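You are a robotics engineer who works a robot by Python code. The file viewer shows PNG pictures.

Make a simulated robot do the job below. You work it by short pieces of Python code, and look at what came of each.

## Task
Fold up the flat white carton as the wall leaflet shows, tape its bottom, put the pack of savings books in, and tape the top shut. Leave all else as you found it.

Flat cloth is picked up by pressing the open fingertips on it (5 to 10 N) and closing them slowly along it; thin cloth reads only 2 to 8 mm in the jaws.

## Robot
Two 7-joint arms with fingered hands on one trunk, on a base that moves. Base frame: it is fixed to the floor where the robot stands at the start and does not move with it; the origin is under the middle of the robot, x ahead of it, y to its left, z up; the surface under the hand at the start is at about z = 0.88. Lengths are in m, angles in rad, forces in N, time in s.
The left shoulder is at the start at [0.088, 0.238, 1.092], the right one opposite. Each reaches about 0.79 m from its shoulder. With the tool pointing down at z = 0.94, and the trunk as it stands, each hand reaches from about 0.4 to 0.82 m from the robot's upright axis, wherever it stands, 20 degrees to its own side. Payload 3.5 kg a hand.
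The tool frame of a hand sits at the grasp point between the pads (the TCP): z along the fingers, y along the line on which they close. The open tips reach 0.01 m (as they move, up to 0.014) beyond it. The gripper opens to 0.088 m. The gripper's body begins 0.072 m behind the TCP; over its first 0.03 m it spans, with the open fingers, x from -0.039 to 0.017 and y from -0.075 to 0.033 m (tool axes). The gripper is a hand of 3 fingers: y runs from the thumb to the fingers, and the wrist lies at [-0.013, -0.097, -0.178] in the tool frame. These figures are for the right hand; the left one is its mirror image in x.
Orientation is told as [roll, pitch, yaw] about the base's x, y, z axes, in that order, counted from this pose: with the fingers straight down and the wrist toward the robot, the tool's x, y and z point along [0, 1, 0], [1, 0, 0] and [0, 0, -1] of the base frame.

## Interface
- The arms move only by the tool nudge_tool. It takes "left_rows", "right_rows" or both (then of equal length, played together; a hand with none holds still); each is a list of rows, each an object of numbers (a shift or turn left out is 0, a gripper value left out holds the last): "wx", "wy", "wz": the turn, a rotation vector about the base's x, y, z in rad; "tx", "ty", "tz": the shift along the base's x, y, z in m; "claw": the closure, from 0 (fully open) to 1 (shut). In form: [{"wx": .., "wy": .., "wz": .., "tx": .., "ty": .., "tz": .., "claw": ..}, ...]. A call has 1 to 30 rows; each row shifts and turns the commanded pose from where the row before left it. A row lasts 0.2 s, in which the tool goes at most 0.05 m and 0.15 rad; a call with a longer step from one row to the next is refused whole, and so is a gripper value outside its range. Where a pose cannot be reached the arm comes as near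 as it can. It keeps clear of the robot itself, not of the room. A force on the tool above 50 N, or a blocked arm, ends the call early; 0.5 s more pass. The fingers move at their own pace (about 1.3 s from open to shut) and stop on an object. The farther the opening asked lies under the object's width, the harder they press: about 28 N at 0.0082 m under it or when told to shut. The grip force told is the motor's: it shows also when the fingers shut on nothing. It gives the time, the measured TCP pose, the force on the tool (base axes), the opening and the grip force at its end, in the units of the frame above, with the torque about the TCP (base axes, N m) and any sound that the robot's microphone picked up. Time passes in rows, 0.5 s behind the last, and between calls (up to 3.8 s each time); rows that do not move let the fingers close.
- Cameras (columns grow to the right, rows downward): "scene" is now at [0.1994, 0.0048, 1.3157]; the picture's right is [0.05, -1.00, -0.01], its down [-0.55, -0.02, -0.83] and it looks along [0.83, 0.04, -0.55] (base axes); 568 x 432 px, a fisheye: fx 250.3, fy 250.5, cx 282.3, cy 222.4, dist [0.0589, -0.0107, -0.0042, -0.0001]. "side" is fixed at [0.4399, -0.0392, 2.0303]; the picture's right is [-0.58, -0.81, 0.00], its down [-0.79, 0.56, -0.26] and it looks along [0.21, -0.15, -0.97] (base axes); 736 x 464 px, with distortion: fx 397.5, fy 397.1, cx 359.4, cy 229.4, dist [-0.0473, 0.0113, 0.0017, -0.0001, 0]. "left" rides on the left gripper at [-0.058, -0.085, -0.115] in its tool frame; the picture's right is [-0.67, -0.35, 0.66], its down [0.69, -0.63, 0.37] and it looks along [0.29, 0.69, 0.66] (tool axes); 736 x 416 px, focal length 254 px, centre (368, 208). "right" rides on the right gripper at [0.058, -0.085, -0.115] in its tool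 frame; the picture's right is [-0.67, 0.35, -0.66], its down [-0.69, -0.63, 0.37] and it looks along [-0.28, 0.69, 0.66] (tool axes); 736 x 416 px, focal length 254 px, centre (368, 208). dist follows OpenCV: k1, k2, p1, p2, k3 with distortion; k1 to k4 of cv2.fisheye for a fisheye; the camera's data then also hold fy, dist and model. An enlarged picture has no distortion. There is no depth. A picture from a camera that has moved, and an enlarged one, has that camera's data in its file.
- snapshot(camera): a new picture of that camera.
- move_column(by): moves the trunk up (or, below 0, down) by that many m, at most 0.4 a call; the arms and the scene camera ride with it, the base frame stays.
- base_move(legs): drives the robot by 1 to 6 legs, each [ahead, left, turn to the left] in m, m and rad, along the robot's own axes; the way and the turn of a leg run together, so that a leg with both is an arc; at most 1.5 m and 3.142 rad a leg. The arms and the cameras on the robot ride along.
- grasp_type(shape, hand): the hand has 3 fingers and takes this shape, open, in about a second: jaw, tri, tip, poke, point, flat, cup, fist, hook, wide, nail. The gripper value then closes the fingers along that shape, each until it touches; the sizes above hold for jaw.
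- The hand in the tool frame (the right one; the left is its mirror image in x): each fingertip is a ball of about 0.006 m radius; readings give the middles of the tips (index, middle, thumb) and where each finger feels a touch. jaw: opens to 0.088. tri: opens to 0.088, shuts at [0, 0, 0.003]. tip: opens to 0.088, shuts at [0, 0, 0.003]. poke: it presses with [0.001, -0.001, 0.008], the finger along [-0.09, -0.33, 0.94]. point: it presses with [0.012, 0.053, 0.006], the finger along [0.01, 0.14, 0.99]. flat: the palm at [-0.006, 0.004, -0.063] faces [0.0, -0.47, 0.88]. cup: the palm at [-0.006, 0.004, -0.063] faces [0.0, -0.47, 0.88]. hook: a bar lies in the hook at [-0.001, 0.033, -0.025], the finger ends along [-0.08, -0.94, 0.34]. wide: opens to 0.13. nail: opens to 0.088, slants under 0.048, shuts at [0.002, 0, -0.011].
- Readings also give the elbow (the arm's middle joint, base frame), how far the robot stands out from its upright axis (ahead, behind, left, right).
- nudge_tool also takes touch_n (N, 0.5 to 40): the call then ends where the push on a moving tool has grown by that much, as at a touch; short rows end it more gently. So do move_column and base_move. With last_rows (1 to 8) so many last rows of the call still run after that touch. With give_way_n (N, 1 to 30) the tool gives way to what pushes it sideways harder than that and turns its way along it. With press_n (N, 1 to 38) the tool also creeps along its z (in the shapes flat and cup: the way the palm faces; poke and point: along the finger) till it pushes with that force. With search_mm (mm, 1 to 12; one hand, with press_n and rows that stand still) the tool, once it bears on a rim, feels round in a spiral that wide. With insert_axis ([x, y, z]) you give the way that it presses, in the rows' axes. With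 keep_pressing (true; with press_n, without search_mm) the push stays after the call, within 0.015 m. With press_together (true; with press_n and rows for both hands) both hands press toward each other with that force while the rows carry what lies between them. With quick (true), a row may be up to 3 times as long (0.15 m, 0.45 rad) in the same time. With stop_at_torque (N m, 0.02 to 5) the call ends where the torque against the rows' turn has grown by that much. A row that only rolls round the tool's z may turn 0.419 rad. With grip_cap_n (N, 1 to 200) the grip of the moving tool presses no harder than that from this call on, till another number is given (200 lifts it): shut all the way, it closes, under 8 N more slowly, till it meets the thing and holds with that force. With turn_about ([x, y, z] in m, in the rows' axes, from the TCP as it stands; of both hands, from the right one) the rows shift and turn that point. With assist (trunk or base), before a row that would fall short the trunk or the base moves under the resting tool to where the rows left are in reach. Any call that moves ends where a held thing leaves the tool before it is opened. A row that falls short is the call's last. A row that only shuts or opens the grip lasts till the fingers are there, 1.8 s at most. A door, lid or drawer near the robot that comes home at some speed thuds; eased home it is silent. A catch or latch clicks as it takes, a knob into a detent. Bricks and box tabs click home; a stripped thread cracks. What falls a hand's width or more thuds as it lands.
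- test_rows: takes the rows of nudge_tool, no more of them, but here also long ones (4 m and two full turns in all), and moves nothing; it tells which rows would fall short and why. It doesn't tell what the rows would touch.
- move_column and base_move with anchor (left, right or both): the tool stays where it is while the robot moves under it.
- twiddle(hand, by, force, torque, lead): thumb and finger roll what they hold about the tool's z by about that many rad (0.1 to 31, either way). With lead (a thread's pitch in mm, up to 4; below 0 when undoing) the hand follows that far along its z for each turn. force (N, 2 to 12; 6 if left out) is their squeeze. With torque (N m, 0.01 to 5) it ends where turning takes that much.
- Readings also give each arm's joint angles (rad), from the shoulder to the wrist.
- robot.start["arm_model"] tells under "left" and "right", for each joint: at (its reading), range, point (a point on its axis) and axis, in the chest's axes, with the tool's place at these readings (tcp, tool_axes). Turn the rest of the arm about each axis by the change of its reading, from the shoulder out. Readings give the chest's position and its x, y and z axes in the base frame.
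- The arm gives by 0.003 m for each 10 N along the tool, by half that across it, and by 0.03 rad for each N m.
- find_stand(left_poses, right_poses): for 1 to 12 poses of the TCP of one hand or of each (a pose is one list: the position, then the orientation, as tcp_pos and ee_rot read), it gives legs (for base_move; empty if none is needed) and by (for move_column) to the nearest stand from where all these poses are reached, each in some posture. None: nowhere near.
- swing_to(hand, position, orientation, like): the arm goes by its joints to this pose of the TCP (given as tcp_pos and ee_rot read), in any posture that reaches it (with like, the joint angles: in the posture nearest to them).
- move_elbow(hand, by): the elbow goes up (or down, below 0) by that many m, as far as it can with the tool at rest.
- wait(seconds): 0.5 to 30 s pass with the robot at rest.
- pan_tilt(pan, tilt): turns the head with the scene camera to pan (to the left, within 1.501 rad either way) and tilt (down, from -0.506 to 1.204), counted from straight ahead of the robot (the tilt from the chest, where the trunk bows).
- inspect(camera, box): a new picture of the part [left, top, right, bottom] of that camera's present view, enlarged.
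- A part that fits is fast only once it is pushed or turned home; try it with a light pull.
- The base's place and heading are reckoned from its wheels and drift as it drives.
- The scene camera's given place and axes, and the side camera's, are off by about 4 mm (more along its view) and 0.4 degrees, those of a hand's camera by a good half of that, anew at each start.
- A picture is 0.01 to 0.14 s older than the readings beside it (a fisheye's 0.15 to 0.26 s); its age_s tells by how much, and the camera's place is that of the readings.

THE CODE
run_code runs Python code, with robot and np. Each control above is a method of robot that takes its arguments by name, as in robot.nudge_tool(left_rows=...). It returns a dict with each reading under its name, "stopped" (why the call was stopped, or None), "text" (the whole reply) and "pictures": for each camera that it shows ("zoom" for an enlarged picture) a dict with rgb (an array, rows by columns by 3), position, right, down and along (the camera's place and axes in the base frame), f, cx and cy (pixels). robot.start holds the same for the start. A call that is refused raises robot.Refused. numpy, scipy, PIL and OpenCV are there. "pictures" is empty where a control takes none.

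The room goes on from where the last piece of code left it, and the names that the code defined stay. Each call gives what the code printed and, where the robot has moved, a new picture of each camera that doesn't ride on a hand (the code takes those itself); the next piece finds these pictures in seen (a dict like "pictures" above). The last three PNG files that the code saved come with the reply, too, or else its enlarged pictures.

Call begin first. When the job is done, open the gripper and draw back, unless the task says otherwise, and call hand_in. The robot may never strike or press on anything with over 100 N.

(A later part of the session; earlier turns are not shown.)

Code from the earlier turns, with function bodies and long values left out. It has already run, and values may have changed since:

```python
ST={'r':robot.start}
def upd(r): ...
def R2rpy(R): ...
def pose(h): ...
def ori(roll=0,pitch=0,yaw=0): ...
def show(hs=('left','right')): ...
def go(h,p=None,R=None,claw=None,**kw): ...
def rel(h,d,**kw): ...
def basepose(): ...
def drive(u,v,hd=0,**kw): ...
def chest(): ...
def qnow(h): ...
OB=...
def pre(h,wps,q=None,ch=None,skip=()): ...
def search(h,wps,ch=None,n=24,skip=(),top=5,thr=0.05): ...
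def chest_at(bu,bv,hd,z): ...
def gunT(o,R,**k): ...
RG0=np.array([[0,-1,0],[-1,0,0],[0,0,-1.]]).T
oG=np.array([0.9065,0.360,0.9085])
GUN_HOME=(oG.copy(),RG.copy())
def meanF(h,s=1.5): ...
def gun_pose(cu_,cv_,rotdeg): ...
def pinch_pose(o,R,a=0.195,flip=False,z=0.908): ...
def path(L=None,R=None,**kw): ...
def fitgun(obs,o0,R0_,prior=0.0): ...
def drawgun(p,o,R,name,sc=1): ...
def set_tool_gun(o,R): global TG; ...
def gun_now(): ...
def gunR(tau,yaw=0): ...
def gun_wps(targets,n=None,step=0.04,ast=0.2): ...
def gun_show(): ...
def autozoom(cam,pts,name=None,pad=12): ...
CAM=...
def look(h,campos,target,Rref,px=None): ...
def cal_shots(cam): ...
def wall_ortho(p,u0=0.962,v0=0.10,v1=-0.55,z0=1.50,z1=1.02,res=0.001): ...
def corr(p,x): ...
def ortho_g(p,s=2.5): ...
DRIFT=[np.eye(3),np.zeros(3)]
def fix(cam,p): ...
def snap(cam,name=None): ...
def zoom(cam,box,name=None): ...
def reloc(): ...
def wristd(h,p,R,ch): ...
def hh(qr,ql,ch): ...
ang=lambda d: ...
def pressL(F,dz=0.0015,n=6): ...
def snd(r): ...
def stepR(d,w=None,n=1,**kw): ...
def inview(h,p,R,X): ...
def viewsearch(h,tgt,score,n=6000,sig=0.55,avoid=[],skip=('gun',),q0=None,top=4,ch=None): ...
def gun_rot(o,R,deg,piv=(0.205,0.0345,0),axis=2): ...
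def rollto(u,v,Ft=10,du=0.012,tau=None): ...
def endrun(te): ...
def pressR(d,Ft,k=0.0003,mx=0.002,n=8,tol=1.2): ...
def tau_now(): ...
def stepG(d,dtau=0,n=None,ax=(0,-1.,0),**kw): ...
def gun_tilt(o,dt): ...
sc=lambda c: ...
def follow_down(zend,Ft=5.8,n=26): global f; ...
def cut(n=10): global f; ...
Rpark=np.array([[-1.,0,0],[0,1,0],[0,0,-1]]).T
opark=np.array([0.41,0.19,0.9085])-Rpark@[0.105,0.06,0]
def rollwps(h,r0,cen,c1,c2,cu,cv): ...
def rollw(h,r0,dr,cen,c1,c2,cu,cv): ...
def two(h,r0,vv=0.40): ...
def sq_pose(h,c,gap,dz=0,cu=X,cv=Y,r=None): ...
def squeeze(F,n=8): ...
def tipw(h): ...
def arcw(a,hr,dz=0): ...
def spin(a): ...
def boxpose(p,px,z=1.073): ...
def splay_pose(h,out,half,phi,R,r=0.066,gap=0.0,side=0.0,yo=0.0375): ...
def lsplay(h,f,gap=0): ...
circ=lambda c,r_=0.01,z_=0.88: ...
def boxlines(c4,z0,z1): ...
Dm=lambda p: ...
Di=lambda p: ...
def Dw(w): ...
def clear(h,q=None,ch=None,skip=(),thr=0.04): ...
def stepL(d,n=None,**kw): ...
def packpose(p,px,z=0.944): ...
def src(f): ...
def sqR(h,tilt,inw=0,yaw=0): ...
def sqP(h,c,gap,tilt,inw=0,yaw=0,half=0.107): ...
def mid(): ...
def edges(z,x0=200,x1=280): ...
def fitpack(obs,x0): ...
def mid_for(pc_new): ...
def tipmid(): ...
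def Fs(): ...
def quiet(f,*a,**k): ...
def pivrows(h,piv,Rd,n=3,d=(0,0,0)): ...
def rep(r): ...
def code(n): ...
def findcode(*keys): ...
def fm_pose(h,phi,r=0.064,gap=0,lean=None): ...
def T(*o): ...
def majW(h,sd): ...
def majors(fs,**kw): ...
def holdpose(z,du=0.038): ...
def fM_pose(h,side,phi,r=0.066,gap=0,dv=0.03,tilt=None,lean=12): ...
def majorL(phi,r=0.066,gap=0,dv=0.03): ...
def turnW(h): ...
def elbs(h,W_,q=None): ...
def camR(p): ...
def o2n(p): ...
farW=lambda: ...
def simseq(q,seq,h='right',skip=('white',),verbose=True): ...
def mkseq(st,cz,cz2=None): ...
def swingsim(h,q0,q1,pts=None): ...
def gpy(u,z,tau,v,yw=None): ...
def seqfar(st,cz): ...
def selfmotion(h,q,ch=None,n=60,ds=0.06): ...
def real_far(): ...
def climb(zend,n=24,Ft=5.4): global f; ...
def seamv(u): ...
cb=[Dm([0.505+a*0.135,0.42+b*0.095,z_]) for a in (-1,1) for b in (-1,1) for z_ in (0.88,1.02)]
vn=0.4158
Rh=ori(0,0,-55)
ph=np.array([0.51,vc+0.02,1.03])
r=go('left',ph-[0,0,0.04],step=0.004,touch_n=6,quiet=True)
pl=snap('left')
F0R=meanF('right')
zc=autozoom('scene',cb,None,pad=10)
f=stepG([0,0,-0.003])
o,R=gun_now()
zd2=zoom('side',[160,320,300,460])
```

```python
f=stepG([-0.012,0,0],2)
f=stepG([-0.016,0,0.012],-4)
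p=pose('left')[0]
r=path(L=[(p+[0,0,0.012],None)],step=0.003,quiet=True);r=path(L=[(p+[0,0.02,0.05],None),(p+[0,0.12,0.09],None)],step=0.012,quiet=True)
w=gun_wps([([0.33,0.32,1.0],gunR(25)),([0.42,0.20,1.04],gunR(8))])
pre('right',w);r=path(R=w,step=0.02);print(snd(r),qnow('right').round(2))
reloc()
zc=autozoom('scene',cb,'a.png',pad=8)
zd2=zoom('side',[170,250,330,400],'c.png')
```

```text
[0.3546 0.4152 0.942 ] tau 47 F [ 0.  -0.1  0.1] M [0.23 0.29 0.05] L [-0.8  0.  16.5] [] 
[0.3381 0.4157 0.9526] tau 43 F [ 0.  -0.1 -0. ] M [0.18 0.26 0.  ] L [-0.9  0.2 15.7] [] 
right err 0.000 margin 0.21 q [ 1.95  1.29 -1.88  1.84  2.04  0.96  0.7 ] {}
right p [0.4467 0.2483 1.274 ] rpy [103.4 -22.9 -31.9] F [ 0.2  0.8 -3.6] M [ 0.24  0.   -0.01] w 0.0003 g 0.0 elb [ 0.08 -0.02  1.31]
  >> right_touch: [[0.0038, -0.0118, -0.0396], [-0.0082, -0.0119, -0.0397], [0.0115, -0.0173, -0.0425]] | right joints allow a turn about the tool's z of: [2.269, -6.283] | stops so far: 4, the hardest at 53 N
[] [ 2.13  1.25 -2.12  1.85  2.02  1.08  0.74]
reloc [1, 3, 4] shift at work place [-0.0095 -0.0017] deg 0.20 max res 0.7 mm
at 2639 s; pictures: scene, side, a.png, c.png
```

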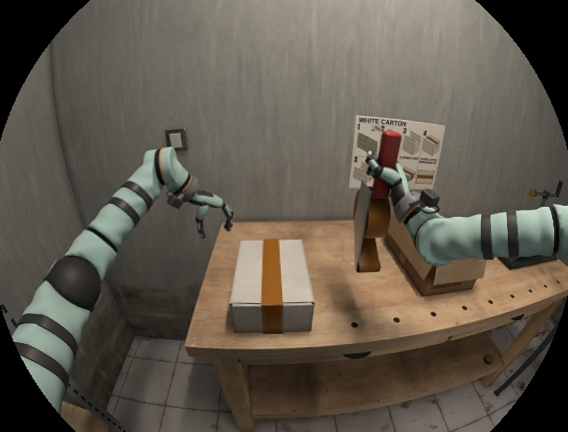

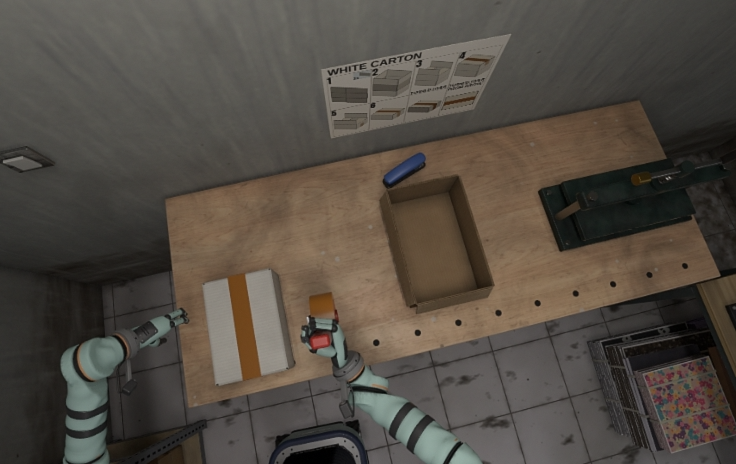

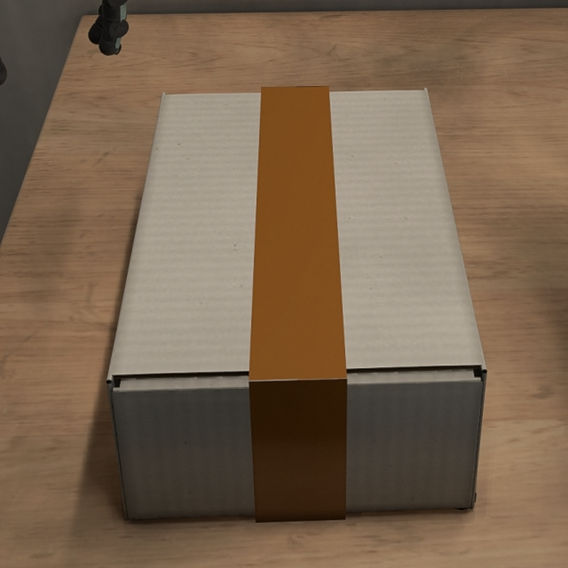

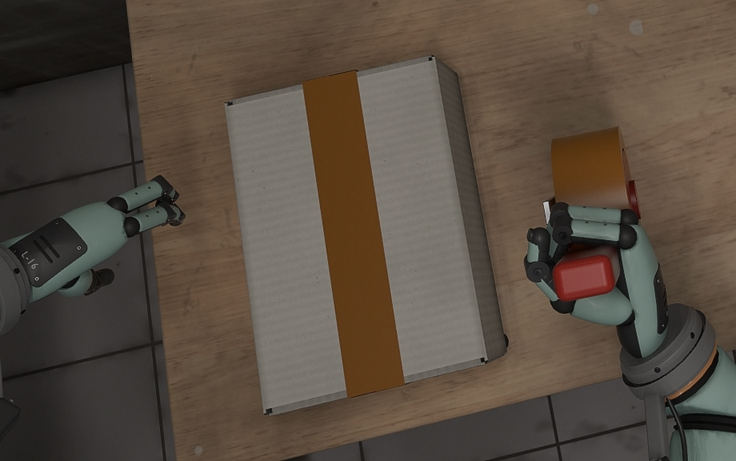

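```python
r=drive(0.06,0.43,basepose()[2]);r=upd(robot.pan_tilt(pan=0,tilt=0.55));reloc();show()
OB['white']=([0.372,0.325,0.88],[0.638,0.515,0.99])
tgt=Dm([0.637,0.423,0.94]);o=gun_now()[0];gunbox=([o[0]-0.1,o[1]-0.1,0.95],[o[0]+0.15,o[1]+0.1,1.40])
sc=lambda c:(c[0]-tgt[0])/np.linalg.norm(c-tgt) if c[2]<1.25 else None
vs=viewsearch('left',tgt,sc,n=40000,sig=0.6,avoid=[gunbox],q0=np.array([1.5,0.6,-0.6,0.6,2.2,-1.55,0.8]))
vs2=viewsearch('left',tgt,sc,n=40000,sig=0.6,avoid=[gunbox],q0=np.array([1.5,0.6,-0.6,0.6,-1.3,1.55,2.0]))
print(qnow('left').round(2))
```

```text
base [ 0.0602  0.4301 -0.026 ] None
reloc [1, 2, 3, 4] shift at work place [-0.0122 -0.0002] deg 0.17 max res 0.9 mm
left p [0.7411 0.5765 1.0846] rpy [  0.2   0.1 -55.2] F [ 0.1 -0.2  0.6] M [-0.01  0.03  0.  ] w 0.0531 g 0.1 elb [0.43 0.74 1.17]
right p [0.6765 0.2668 1.2741] rpy [103.  -22.6 -31.8] F [-0.2 -0.4 -4.7] M [0.21 0.04 0.01] w 0.0003 g 0.1 elb [ 0.31 -0.    1.31]
  >> right_touch: [[0.0033, -0.0116, -0.0393], [-0.0085, -0.0133, -0.0403], [0.0103, -0.0166, -0.0416]] | stops so far: 4, the hardest at 53 N
0.452 [ 1.54  0.41 -0.61  0.36  1.69 -1.83  1.27] [0.727 0.571 0.961] [-17.  36.  18.] cam [0.739 0.553 1.114] [684. 370.]
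0.432 [ 1.48  0.47 -0.66  0.43  1.95 -1.76  1.26] [0.724 0.55  0.966] [-34.  40.   9.] cam [0.739 0.57  1.118] [577. 351.]
0.359 [ 1.61  0.25 -0.19  0.36  1.28 -2.09  1.25] [0.705 0.526 0.993] [-8. 35. 11.] cam [0.713 0.485 1.142] [587. 288.]
0.355 [ 1.65  0.45 -0.83  0.29  1.91 -1.52  0.77] [0.765 0.552 1.016] [-26.  19.  -2.] cam [0.727 0.552 1.165] [669. 373.]
0.211 [ 1.67  0.54 -0.97  0.27 -1.7   1.56  2.53] [0.754 0.565 1.053] [-32.   8. -24.] cam [0.697 0.602 1.191] [612. 286.]
0.201 [ 1.49  0.58 -0.7   0.65 -1.65  1.51  0.77] [0.761 0.522 1.053] [  39.   -6. -113.] cam [0.689 0.651 1.096] [468.  53.]
0.199 [ 1.55  0.44 -0.67  0.25 -1.99  1.44  1.95] [0.765 0.571 0.97 ] [-10.  -1. -47.] cam [0.677 0.609 1.091] [680.  50.]
0.190 [ 1.53  0.68 -0.63  0.31 -1.86  1.79  2.75] [0.732 0.634 1.062] [-55.  20. -14.] cam [0.707 0.703 1.198] [531. 302.]
[ 1.54  0.65 -0.6   0.82 -2.25  1.7   2.08]
at 2643 s; pictures: scene, side
```

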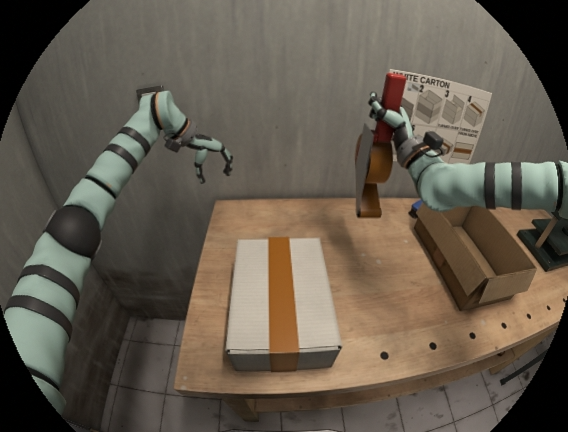

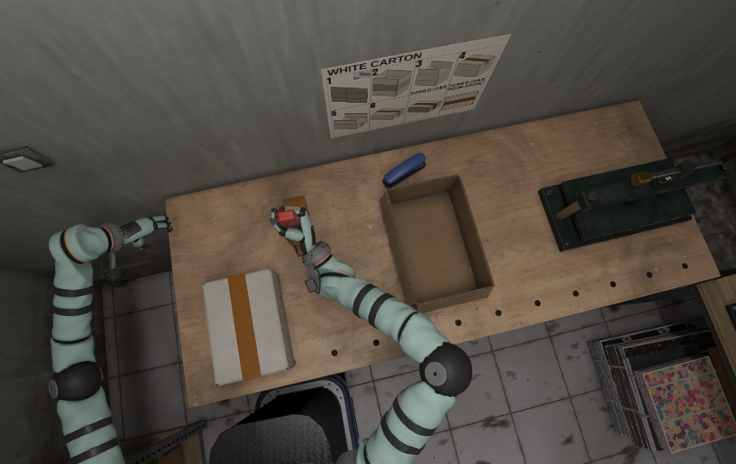

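```python
_,qv,pv,Rv,_,_=vs2[2];pre('left',[(pv,Rv)])
r=path(L=[(pv,Rv)],step=0.015,touch_n=4)
pl=snap('left','b.png')
zl=autozoom('left',[Dm([0.637,v_,z_]) for v_ in (0.33,0.515) for z_ in (0.88,0.99)],'a.png',pad=8)
```

```text
left err 0.000 margin 0.23 q [ 1.54  0.44 -0.59  0.27 -2.08  1.45  1.96] {}
left p [0.7668 0.5707 0.9686] rpy [ -9.6  -1.5 -47. ] F [0.5 0.3 0.7] M [0.   0.   0.01] w 0.0531 g 0.1 elb [0.44 0.69 1.14]
  >> right_touch: [[0.0036, -0.0119, -0.0404], [-0.0083, -0.0132, -0.0399], [0.0109, -0.0173, -0.0423]] | left joints allow a turn about the tool's z of: [0.0, -0.698] | stops so far: 4, the hardest at 53 N
at 2648 s; pictures: scene, side, b.png, a.png
```

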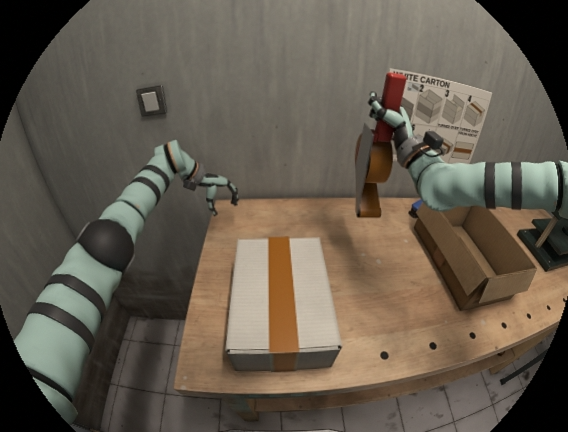

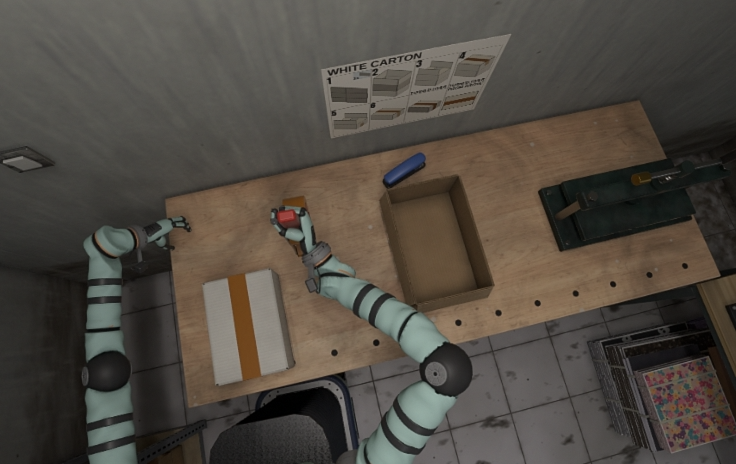

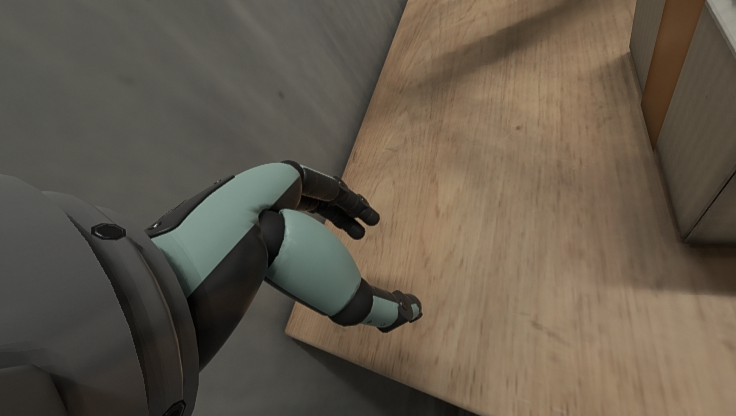

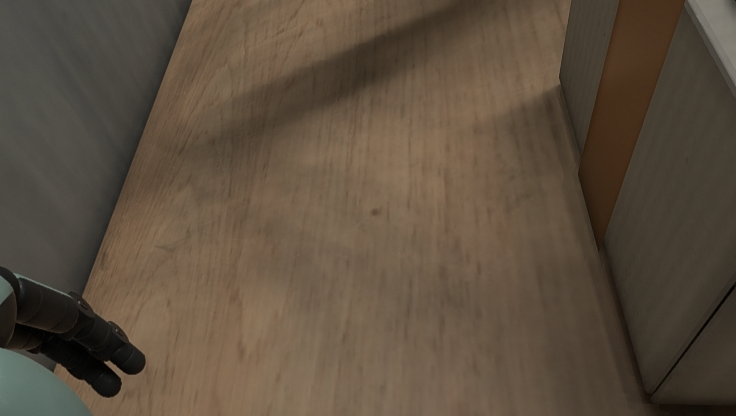

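```python
p,R=pose('left');cam=p+R@CAM['left'][0]
p2,R2=look('left',cam+[-0.005,0,0.0],Dm([0.637,0.423,0.95]),R,px=(640,70));pre('left',[(p2,R2)]);print(p2)
r=path(L=[(p2,R2)],step=0.01,touch_n=4,quiet=True)
zl=autozoom('left',[Dm([0.637,v_,z_]) for v_ in (0.33,0.515) for z_ in (0.88,0.99)],'a.png',pad=14)
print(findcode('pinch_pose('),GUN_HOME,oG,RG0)
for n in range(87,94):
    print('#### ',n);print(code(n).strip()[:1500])
```

```text
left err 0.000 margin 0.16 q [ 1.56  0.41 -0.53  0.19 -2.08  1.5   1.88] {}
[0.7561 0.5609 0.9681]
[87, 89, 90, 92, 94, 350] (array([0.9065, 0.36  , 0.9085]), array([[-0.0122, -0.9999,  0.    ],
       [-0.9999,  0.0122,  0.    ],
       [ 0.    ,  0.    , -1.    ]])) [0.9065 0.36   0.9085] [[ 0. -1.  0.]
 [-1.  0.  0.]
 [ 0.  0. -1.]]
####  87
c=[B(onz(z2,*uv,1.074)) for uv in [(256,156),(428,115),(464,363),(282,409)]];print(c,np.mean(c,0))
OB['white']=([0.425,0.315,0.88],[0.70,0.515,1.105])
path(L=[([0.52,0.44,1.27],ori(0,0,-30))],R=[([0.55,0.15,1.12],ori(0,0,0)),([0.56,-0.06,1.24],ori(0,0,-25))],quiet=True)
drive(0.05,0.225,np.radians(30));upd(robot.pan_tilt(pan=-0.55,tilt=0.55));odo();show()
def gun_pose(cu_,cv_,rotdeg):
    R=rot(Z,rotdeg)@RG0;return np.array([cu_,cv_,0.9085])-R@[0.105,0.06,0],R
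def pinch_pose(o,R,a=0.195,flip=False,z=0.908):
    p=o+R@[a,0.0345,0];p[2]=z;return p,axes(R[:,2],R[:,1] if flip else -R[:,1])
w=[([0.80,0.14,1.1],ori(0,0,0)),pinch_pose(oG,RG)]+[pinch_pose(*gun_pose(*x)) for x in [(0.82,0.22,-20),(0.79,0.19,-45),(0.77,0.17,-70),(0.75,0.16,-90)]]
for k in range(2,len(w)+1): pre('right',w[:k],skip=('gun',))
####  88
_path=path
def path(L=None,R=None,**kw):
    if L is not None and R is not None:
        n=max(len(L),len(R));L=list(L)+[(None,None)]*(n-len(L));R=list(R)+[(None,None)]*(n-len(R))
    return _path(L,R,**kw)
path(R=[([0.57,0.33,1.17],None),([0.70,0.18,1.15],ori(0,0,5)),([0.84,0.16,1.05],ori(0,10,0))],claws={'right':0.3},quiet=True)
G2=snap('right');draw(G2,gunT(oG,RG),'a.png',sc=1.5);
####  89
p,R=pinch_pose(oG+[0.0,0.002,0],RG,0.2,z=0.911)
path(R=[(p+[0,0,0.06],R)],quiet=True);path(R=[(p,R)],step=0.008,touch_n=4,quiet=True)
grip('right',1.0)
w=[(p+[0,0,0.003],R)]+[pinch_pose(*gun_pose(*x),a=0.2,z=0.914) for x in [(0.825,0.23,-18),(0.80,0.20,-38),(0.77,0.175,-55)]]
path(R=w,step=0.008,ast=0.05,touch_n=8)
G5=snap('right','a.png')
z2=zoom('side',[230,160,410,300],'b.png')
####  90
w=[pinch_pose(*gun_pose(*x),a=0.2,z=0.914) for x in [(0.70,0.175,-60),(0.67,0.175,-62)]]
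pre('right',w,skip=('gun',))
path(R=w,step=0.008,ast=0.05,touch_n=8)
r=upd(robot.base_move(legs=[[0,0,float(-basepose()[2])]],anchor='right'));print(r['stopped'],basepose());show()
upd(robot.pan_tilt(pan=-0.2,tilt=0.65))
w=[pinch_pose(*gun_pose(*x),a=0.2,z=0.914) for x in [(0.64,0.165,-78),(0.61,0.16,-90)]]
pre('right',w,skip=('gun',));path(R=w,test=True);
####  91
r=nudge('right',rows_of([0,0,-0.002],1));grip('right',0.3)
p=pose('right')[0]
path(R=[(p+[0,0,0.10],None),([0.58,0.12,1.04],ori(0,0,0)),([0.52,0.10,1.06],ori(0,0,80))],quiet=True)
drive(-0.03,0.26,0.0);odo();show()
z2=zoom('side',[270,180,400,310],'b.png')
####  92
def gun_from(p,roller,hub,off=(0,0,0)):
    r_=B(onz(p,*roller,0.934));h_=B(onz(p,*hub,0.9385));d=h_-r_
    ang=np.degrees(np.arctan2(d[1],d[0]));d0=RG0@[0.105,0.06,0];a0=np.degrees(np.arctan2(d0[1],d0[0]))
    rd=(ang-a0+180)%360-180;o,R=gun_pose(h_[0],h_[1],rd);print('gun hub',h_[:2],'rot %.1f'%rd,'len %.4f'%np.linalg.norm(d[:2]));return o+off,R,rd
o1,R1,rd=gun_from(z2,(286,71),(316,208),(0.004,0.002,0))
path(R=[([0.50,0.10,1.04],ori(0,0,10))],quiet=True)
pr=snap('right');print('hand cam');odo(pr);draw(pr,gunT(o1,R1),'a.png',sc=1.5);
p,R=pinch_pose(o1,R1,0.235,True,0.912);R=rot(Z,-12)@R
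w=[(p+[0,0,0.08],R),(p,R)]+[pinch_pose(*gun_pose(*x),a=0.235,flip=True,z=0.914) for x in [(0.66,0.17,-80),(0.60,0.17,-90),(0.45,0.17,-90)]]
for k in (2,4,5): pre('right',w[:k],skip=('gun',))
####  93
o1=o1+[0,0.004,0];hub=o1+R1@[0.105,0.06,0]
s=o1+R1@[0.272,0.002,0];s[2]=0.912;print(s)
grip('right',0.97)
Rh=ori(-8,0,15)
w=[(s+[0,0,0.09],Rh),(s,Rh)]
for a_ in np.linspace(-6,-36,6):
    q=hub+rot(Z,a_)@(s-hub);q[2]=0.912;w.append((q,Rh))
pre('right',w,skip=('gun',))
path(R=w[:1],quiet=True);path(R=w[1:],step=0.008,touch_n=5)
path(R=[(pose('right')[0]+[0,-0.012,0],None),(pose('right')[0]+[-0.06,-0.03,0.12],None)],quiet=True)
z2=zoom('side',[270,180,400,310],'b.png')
at 2649 s; pictures: scene, side, a.png
```

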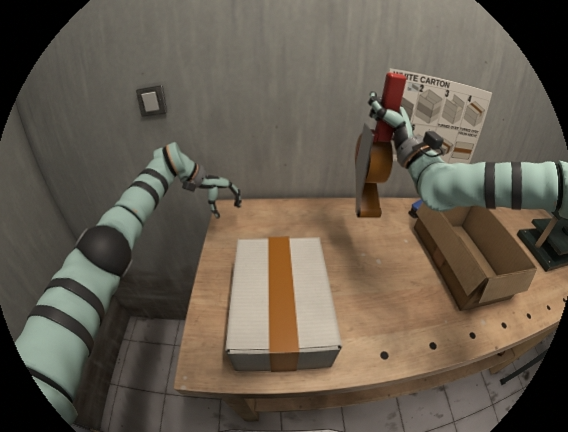

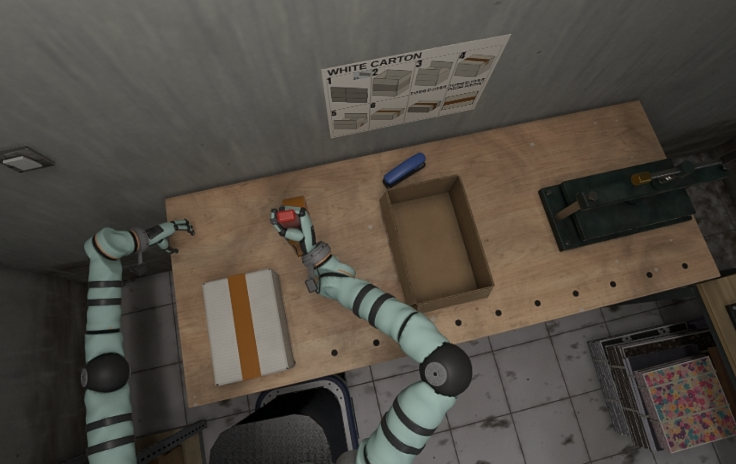

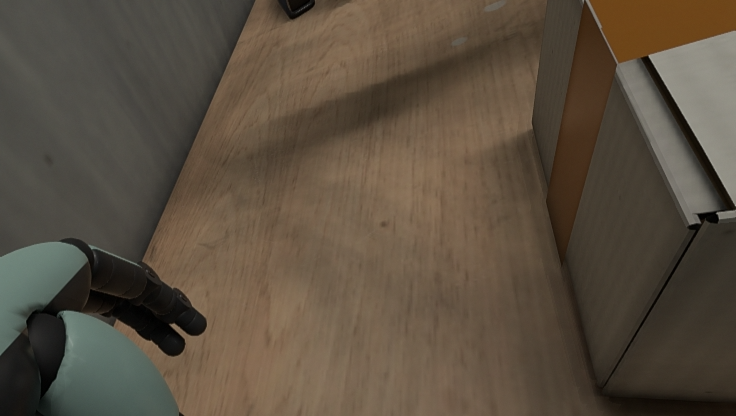

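```python
wl=[(pose('left')[0]+[-0.02,0,0.13],None),(np.array([0.60,0.56,1.15]),ori(0,0,-45))];pre('left',[(wl[0][0],pose('left')[1]),wl[1]]);path(L=wl,quiet=True)
w=gun_wps([([0.62,0.26,1.08],gunR(0))]);path(R=w,quiet=True)
r=drive(-0.02,0.33,basepose()[2]);r=drive(-0.125,0.31,basepose()[2]);print(snd(r))
r=upd(robot.pan_tilt(pan=-0.2,tilt=0.55));reloc();show();gun_show()
oK=Dm(opark+[0.0,0.0,0]);oK[2]=opark[2]
w=gun_wps([(oK+[0,0,0.12],Rpark)],step=0.02,ast=0.1);pre('right',w+gun_wps([(oK+[0,0,0.12],Rpark),(oK,Rpark)])[-3:])
r=path(R=w[::2]+w[-1:],test=True,step=0.08,ast=0.3);print([x[0].round(2) for x in w[::4]])
```

```text
left err 0.000 margin 0.22 q [ 1.45  0.99 -0.62  1.67 -2.22  1.8   2.78] {}
base [-0.0227  0.3294 -0.02  ] None
base [-0.1225  0.3083 -0.021 ] None
[]
reloc [1, 2, 3, 4, 5] shift at work place [-0.0117 -0.002 ] deg 0.03 max res 0.8 mm
left p [0.4175 0.44   1.1514] rpy [  0.1   0.  -45.3] F [ 0.2  0.1 -0.1] M [-0.   -0.04 -0.01] w 0.0531 g 0.1 elb [0.21 0.7  1.16]
right p [0.4969 0.1864 1.3066] rpy [ 99.1 -15.7 -30. ] F [-0.5 -0.4 -2.8] M [ 0.2  -0.02  0.02] w 0.0003 g 0.1 elb [ 0.13 -0.1   1.34]
  >> right_touch: [[0.0046, -0.0121, -0.0412], [-0.0084, -0.0129, -0.0397], [0.0107, -0.0165, -0.0424]] | stops so far: 4, the hardest at 53 N
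gun roller [0.4396 0.1396 1.0788] tau 0.1 c [0.001 1.    0.003]
right err 0.000 margin 0.51 q [ 1.46  1.06 -1.88  1.65 -0.31  1.03  0.73] {'bench': (0.022, 5)}
every row is in reach
right fingertips at the last pose, as now bent (base frame): [[0.318, 0.039, 1.011], [0.329, 0.037, 1.011], [0.305, 0.074, 1.002]]
[array([0.48, 0.2 , 1.3 ]), array([0.42, 0.25, 1.27]), array([0.36, 0.28, 1.22]), array([0.31, 0.27, 1.14]), array([0.28, 0.24, 1.06]), array([0.28, 0.19, 0.98])]
at 2658 s; pictures: scene, side
```

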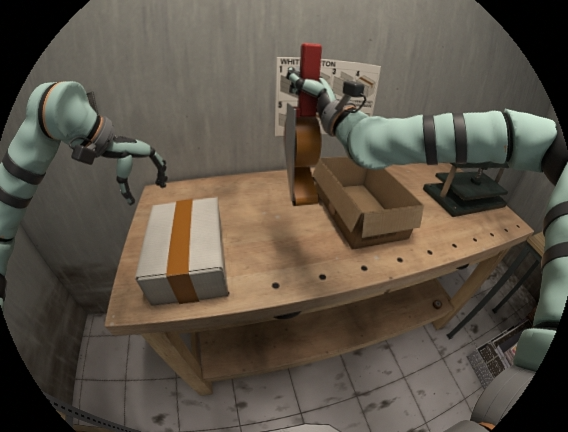

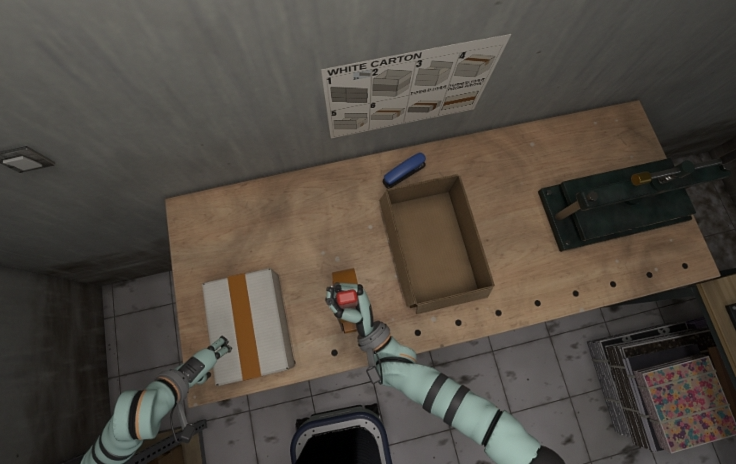

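```python
r=path(R=w,step=0.02,ast=0.08);print(qnow('right').round(2),snd(r))
o,R=gun_now();pts=np.vstack(gunT(o,R))
zs2=autozoom('scene',pts,None,pad=20);drawgun(zs2,o,R,'a.png')
zd=autozoom('side',pts,None,pad=14);drawgun(zd,o,R,'b.png');print(o)
```

```text
right p [0.2736 0.1844 0.9822] rpy [  0.6 -28.3 107.8] F [-0.4 -0.3 -4.2] M [ 0.    0.43 -0.02] w 0.0003 g 0.1 elb [ 0.16 -0.11  1.27]
  >> right_touch: [[0.0038, -0.0124, -0.0403], [-0.0082, -0.0121, -0.04], [0.0102, -0.0165, -0.0418]] | right joints allow a turn about the tool's z of: [3.665, -6.283] | stops so far: 4, the hardest at 53 N
[ 1.96  1.16 -2.22  1.84 -0.07  1.09  0.71] []
[0.5015 0.1274 1.0288]
at 2668 s; pictures: scene, side, a.png, b.png
```

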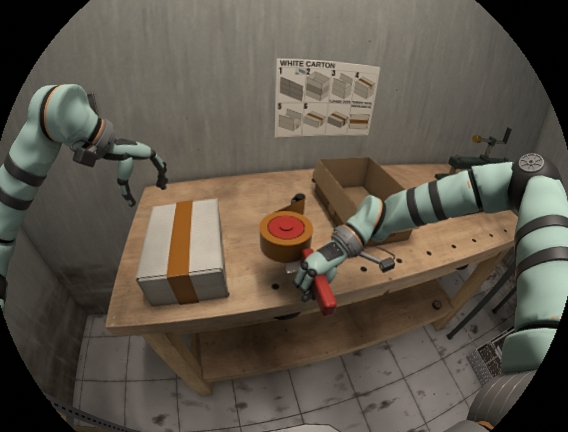

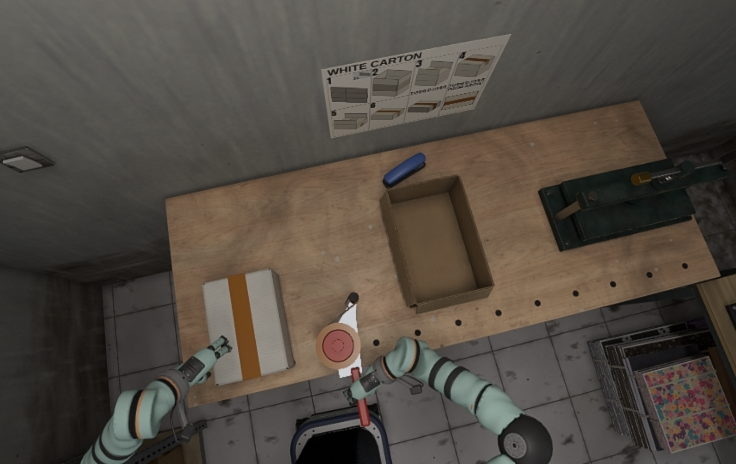

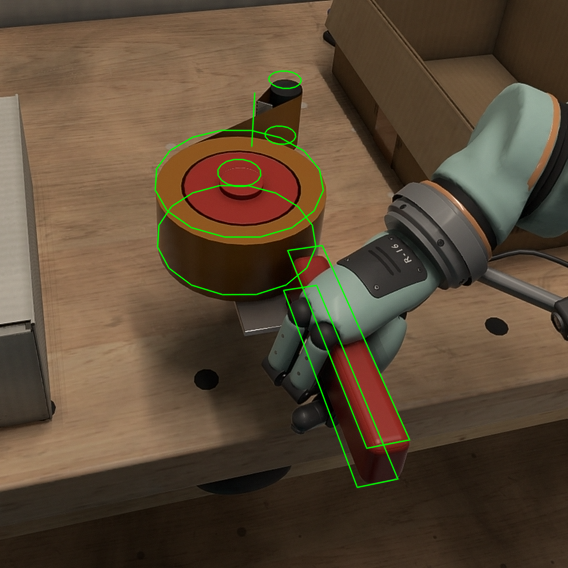

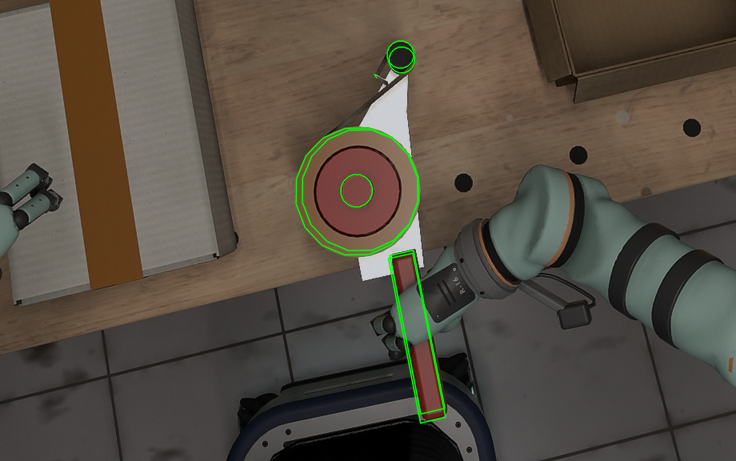

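```python
obs=[(zd,'hub',(357,191)),(zd,'roller_top',(401,55)),(zd,'hend_top',(433,417)),(zd,'plate_trail',(361,280)),(zs2,'hub',(241,182)),(zs2,'roller_top',(286,89)),(zs2,'hend_top',(388,441)),(zs2,'plate_trail',(244,334))]
o3,R3=fitgun(obs,o,R);print(o3,R3.round(3));set_tool_gun(o3,R3)
w=gun_wps([(oK+[0,0,0.025],Rpark)],step=0.01,ast=0.05);pre('right',w)
r=path(R=w,step=0.01,ast=0.05,quiet=True)
F0R=meanF('right');print(F0R)
f=stepG([0,0,-0.016])
for i in range(14):
    f=stepG([0,0,-0.002 if f[2]<1 else -0.001])
    if f[2]>3.6: break
zs2=autozoom('scene',np.vstack(gunT(*gun_now())),None,pad=20);drawgun(zs2,*gun_now(),'a.png')
```

```text
resid mm [0.8 0.5 0.9 1.7 2.2 0.8 0.8 1.2]
[0.5003 0.1271 1.02  ] [[-1.    -0.001 -0.028]
 [-0.001  1.     0.018]
 [ 0.028  0.018 -0.999]]
gun in tool [-0.1974 -0.091  -0.0941] 
 [[ 0.951 -0.309  0.011]
 [ 0.281  0.847 -0.452]
 [ 0.13   0.433  0.892]]
right err 0.000 margin 0.39 q [ 1.57  1.09 -1.95  1.71 -0.27  1.    0.75] {}
[-0.0294 -0.0337 -4.07  ]
[0.5034 0.1292 0.9191] tau 90 F [-0.2  0.   0.1] M [0.01 0.46 0.02] L [-0.3  0.1  0.2] [] 
[0.5037 0.1303 0.9181] tau 90 F [-0.  -0.  -0.2] M [-0.01  0.42 -0.01] L [ 0.1 -0.1  0.1] [] 
[0.5016 0.129  0.9157] tau 90 F [ 0.1  0.2 -0.3] M [0.04 0.48 0.02] L [-0.2 -0.5 -0.5] [] 
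[0.5025 0.1291 0.9132] tau 90 F [ 0.2 -0.2 -0.2] M [0.04 0.43 0.  ] L [ 0.6 -0.2  0.5] [] 
[0.503  0.1298 0.912 ] tau 90 F [-0.1 -0.2 -0.5] M [0.03 0.45 0.01] L [-0.6  0.1  0. ] [] 
[0.5031 0.1295 0.9081] tau 90 F [-0.1  0.4 -0.3] M [-0.03  0.44  0.06] L [-0.5  0.5  0.5] [] 
[0.5025 0.1294 0.9074] tau 90 F [0.2 0.2 0.2] M [0.02 0.43 0.  ] L [0.5 0.4 0. ] [] 
[0.5022 0.1294 0.9078] tau 91 F [-0.3  0.3  4.2] M [0.1  0.21 0.01] L [-0.7 -0.1  0.5] []
at 2682 s; pictures: scene, side, a.png
```

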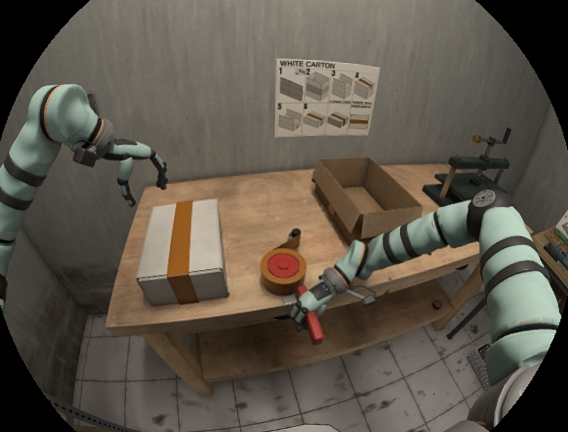

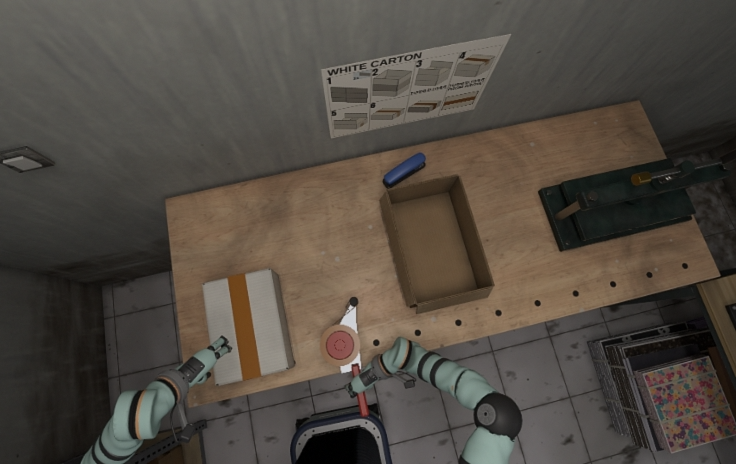

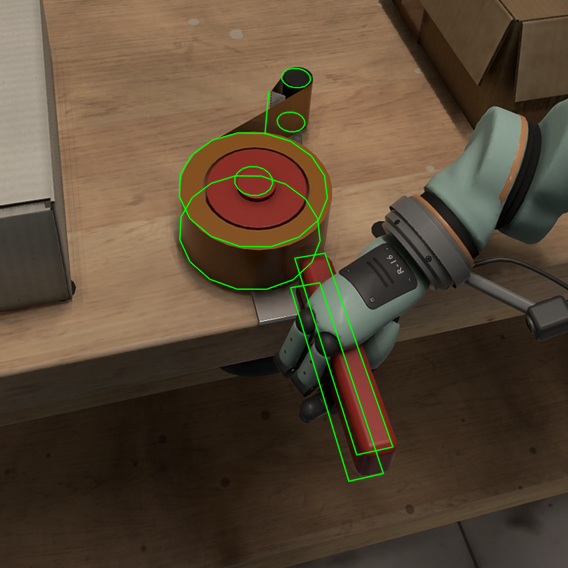

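```python
f=stepG([0.010,0,0.0005])
GP2=gun_now()
r=upd(robot.nudge_tool(right_rows=[{'claw':0.0}]))
r=upd(robot.grasp_type(shape='jaw',hand='right'));print(snd(r))
r=upd(robot.wait(seconds=1.5));show(['right']);print(r['right_fingertips'],snd(r))
r=rel('right',[0,-0.002,0.005],step=0.002,quiet=True);print(meanF('right',0.6))
r=rel('right',np.array([0,-0.41,0.9])*0.11,step=0.006,touch_n=2.5)
r=rel('right',[0,-0.03,0.08],quiet=True)
zd=autozoom('side',np.vstack(gunT(*GP2)),None,pad=14);drawgun(zd,*GP2,'b.png')
zs2=autozoom('scene',np.vstack(gunT(*GP2)),None,pad=20);drawgun(zs2,*GP2,'a.png')
```

```text
[0.5117 0.1296 0.9092] tau 90 F [-0.4 -0.   2.6] M [ 0.07  0.3  -0.05] L [ 1.7 -0.4  0.8] [] 
[]
right p [0.2868 0.1858 0.8645] rpy [ -1.4 -26.9 108.7] F [-0.2 -1.   6.8] M [-0.07 -0.09 -0.04] w 0.0869 g 0.0 elb [ 0.19 -0.1   1.19]
  >> left_mean force: [-0.09, -0.3, 0.11] | right_mean force: [-1.22, -0.35, 8.31] | stops so far: 4, the hardest at 53 N
[[0.0052, 0.0493, 0.0026], [-0.0088, 0.0493, 0.0034], [0.0004, -0.0498, 0.0013]] []
[-0.0171  0.7501  1.1   ]
right p [0.2866 0.1387 0.9646] rpy [ -1.3 -27.  108.7] F [ 0.4  0.9 -0.4] M [0. 0. 0.] w 0.0869 g 0.1 elb [ 0.15 -0.14  1.25]
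  >> right joints allow a turn about the tool's z of: [3.84, -6.283] | stops so far: 4, the hardest at 53 N
at 2699 s; pictures: scene, side, b.png, a.png
```

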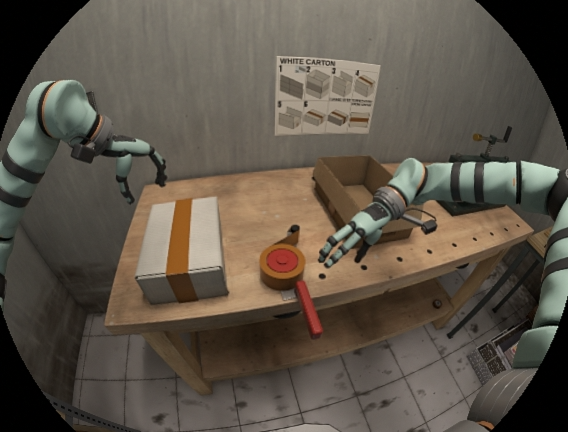

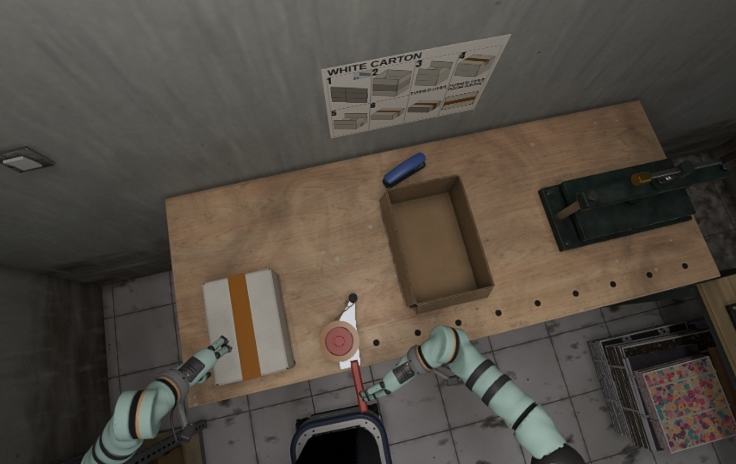

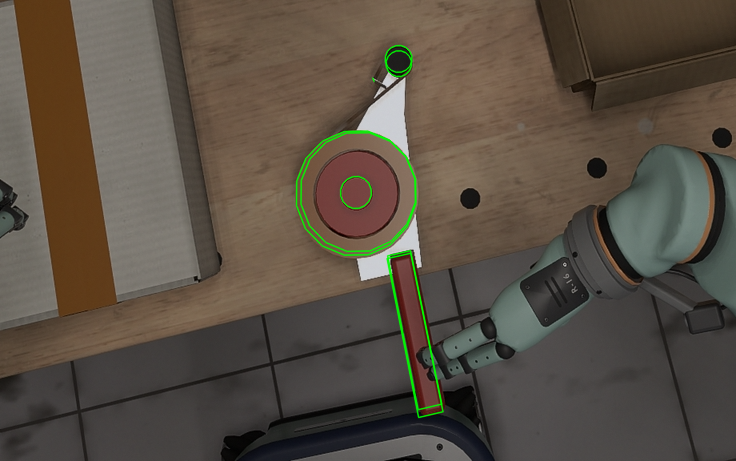

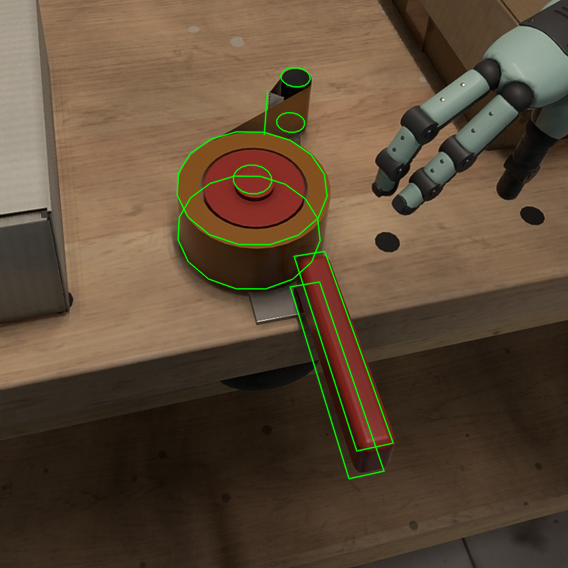

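```python
o1,R1=Di(GP2[0]),GP2[1];hub=o1+R1@[0.105,0.06,0];print(hub)
OB['white']=([0.372,0.325,0.88],[0.638,0.515,0.99])
route=[(0.64,0.185,-90),(0.70,0.18,-75),(0.77,0.18,-55),(0.80,0.20,-38),(0.825,0.23,-18),(0.845,0.255,0)]
PW_=[pinch_pose(*gun_pose(*x),a=0.21,z=0.913) for x in route]
print([p.round(3) for p,R in PW_])
for st in ((0.08,0.0),(0.08,-0.06),(0.08,0.08)):
    for cz in (1.10,1.04):
        ch=chest_at(*st,0,cz);print(st,cz);search('left',PW_,ch,top=2,n=14)
```

```text
[0.418  0.1912 0.9092]
[array([0.535, 0.159, 0.913]), array([0.605, 0.128, 0.913]), array([0.699, 0.099, 0.913]), array([0.755, 0.102, 0.913]), array([0.817, 0.122, 0.913]), array([0.87 , 0.15 , 0.913])]
(0.08, 0.0) 1.1
left err 0.020 m 0.04 [ 1.53  1.33 -1.36  1.95 -1.32  1.04  2.03] elb [0.36 0.47 1.14] -> [ 1.72  0.27 -0.37  0.07 -2.82  1.06  2.96] {'white': (0.023, 7)}
left err 0.027 m 0.23 [ 1.25  1.26 -0.99  1.94  2.29 -1.25 -0.38] elb [0.36 0.47 1.09] -> [ 1.69  0.46 -1.34  0.47  1.63 -1.08  0.75] {'white': (0.044, 15)}
(0.08, 0.0) 1.04
left err 0.000 m 0.31 [ 1.92  1.45 -1.57  2.03  2.56 -1.05 -0.54] elb [0.36 0.47 1.14] -> [ 1.94  0.48 -1.64  0.4   2.01 -1.12  0.69] {'wall': (0.04, 4)}
left err 0.000 m 0.37 [ 1.44  1.38 -0.96  2.02  2.43 -1.31 -0.29] elb [0.37 0.48 1.07] -> [ 1.87  0.47 -1.25  0.4   1.67 -1.22  0.71] {'white': (0.009, 15), 'wall': (0.04, 4)}
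(0.08, -0.06) 1.1
left err 0.021 m 0.40 [ 1.02  1.32 -0.73  1.9   2.38 -1.42 -0.47] elb [0.32 0.44 1.07] -> [ 1.63  0.55 -1.18  0.5   1.56 -1.09  0.64] {'white': (0.019, 7)}
left err 0.020 m 0.10 [ 2.19 -0.18  2.29  1.9   0.79  2.38 -0.53] elb [0.42 0.01 1.17] -> [1.74 0.09 1.66 0.5  1.66 1.11 2.55] {'brown': (0.036, 7)}
(0.08, -0.06) 1.04
left err 0.000 m 0.19 [ 2.5  -0.07  2.36  1.98 -0.86 -2.26 -1.95] elb [0.42 0.02 1.19] -> [ 1.94  0.14  1.75  0.51 -0.98 -1.22  0.06] {'brown': (0.036, 7), 'wall': (0.04, 4)}
left err 0.000 m 0.19 [ 1.9   1.59 -1.6   1.99  2.68 -1.16 -0.7 ] elb [0.32 0.43 1.13] -> [ 1.91  0.63 -1.63  0.51  2.02 -1.09  0.62] {'wall': (0.04, 4)}
(0.08, 0.08) 1.1
left err 0.049 m 0.24 [ 1.79  1.13 -1.62  1.94  2.31 -0.83 -0.44] elb [0.41 0.49 1.17] -> [ 1.78  0.35 -1.64  0.47  1.84 -1.03  0.89] {}
left err 0.037 m 0.22 [ 0.91  0.49 -0.28  1.91  2.08 -2.2   0.27] elb [0.39 0.41 0.91] -> [ 1.63  0.27 -0.78  0.47  1.03 -1.25  0.89] {'bench': (-0.014, 7), 'white': (-0.055, 15)}
(0.08, 0.08) 1.04
left err 0.023 m 0.40 [ 2.07  1.23 -1.69  2.02  2.46 -0.87 -0.41] elb [0.41 0.5  1.16] -> [ 1.98  0.4  -1.73  0.51  1.99 -1.11  0.9 ] {'white': (0.031, 14)}
left err 0.017 m 0.39 [ 1.13  0.66 -0.32  1.99  2.24 -2.12  0.41] elb [0.43 0.44 0.9 ] -> [ 1.78  0.3  -0.64  0.48  1.05 -1.41  0.89] {'bench': (-0.024, 7), 'white': (-0.055, 15)}
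at 2699 s; pictures: none, as the robot has not moved
```

```python
OB['gun']=([0.345,0.125,0.88],[0.53,0.245,0.94]);OB['handle']=([0.225,0.15,0.89],[0.36,0.18,0.927])
wr=[(np.array([0.27,0.06,1.15]),ori(0,-15,90)),(np.array([0.29,0.0,1.30]),ori(0,0,45))];wl=[(np.array([0.38,0.52,1.27]),ori(0,0,-60))]
pre('right',wr);pre('left',wl)
path(R=wr,quiet=True);path(L=wl,quiet=True)
r=drive(-0.135,-0.025,basepose()[2])
r=upd(robot.move_column(by=-0.10));print(r['stopped'],chest()[0]);r=upd(robot.pan_tilt(pan=0.25,tilt=0.4));reloc();show()
print(ST['r']['stands out'],qnow('left').round(2),qnow('right').round(2))
o1m,R1m=Dm(o1),DRIFT[0]@R1
p,R=pinch_pose(o1m,R1m,0.21,z=0.913);print(p,np.degrees(R2rpy(R)))
res=search('left',[(p+[0.03,0,0.2],R),(p+[0,0,0.08],R),(p,R)],skip=('gun','handle'),top=6)
```

```text
right err 0.000 margin 0.45 q [ 2.51  1.67 -1.68  1.64 -1.41  1.76  2.38] {}
left err 0.000 margin 0.36 q [ 1.68  1.16 -0.59  1.42 -2.    2.12  2.21] {}
base [-0.1333 -0.0215 -0.019 ] None
None [-0.0762 -0.0251  1.0449]
reloc [2, 3, 4, 5, 6, 7] shift at work place [-0.0098 -0.0008] deg -0.05 max res 1.3 mm
left p [0.3688 0.1859 1.1699] rpy [  0.    0.1 -60. ] F [-0.1 -1.2  0.3] M [ 0.02  0.02 -0.05] w 0.0531 g 0.0 elb [0.18 0.42 1.14]
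right p [ 0.2769 -0.334   1.1997] rpy [-0.3 -0.1 44.8] F [-0.8 -0.1 -0.7] M [-0.04 -0.04  0.01] w 0.0869 g 0.1 elb [ 0.05 -0.53  1.17]
  >> stops so far: 4, the hardest at 53 N
[0.541, 0.251, 0.524, 0.564] [ 1.86  1.33 -0.63  1.57 -1.85  2.08  2.34] [ 2.07  1.73 -0.84  1.72 -1.65  2.07  2.42]
[0.3032 0.1647 0.913 ] [  0.3962   0.6385 -89.8287]
left err 0.000 m 0.40 [ 1.63  1.24 -0.47  1.69 -1.74  2.15  1.94] elb [0.2  0.42 1.1 ] -> [ 0.97  1.3  -0.36  2.11 -1.71  1.63  2.08] {}
left err 0.000 m 0.37 [ 2.33  1.5  -1.52  1.71 -1.13  1.67  1.86] elb [0.13 0.43 1.2 ] -> [ 1.92  1.62 -1.61  2.14 -1.15  1.05  1.99] {}
left err 0.000 m 0.08 [ 2.88  0.04  2.29  1.7   0.17  2.58 -0.23] elb [0.14 0.06 1.29] -> [ 2.52 -0.21  2.34  2.13  0.66  2.34 -0.52] {}
left err 0.000 m 0.08 [ 2.89  0.05  2.3   1.7  -0.89 -2.57 -1.28] elb [0.14 0.06 1.29] -> [ 2.51 -0.22  2.32  2.13 -0.71 -2.37 -1.9 ] {}
left err 0.022 m 0.04 [-0.13  2.53  0.64  1.54 -2.82 -1.56 -0.71] elb [0.08 0.37 1.26] -> [-0.22  2.53  0.26  2.03 -2.82 -0.86 -1.48] {}
at 2709 s; pictures: scene, side
```

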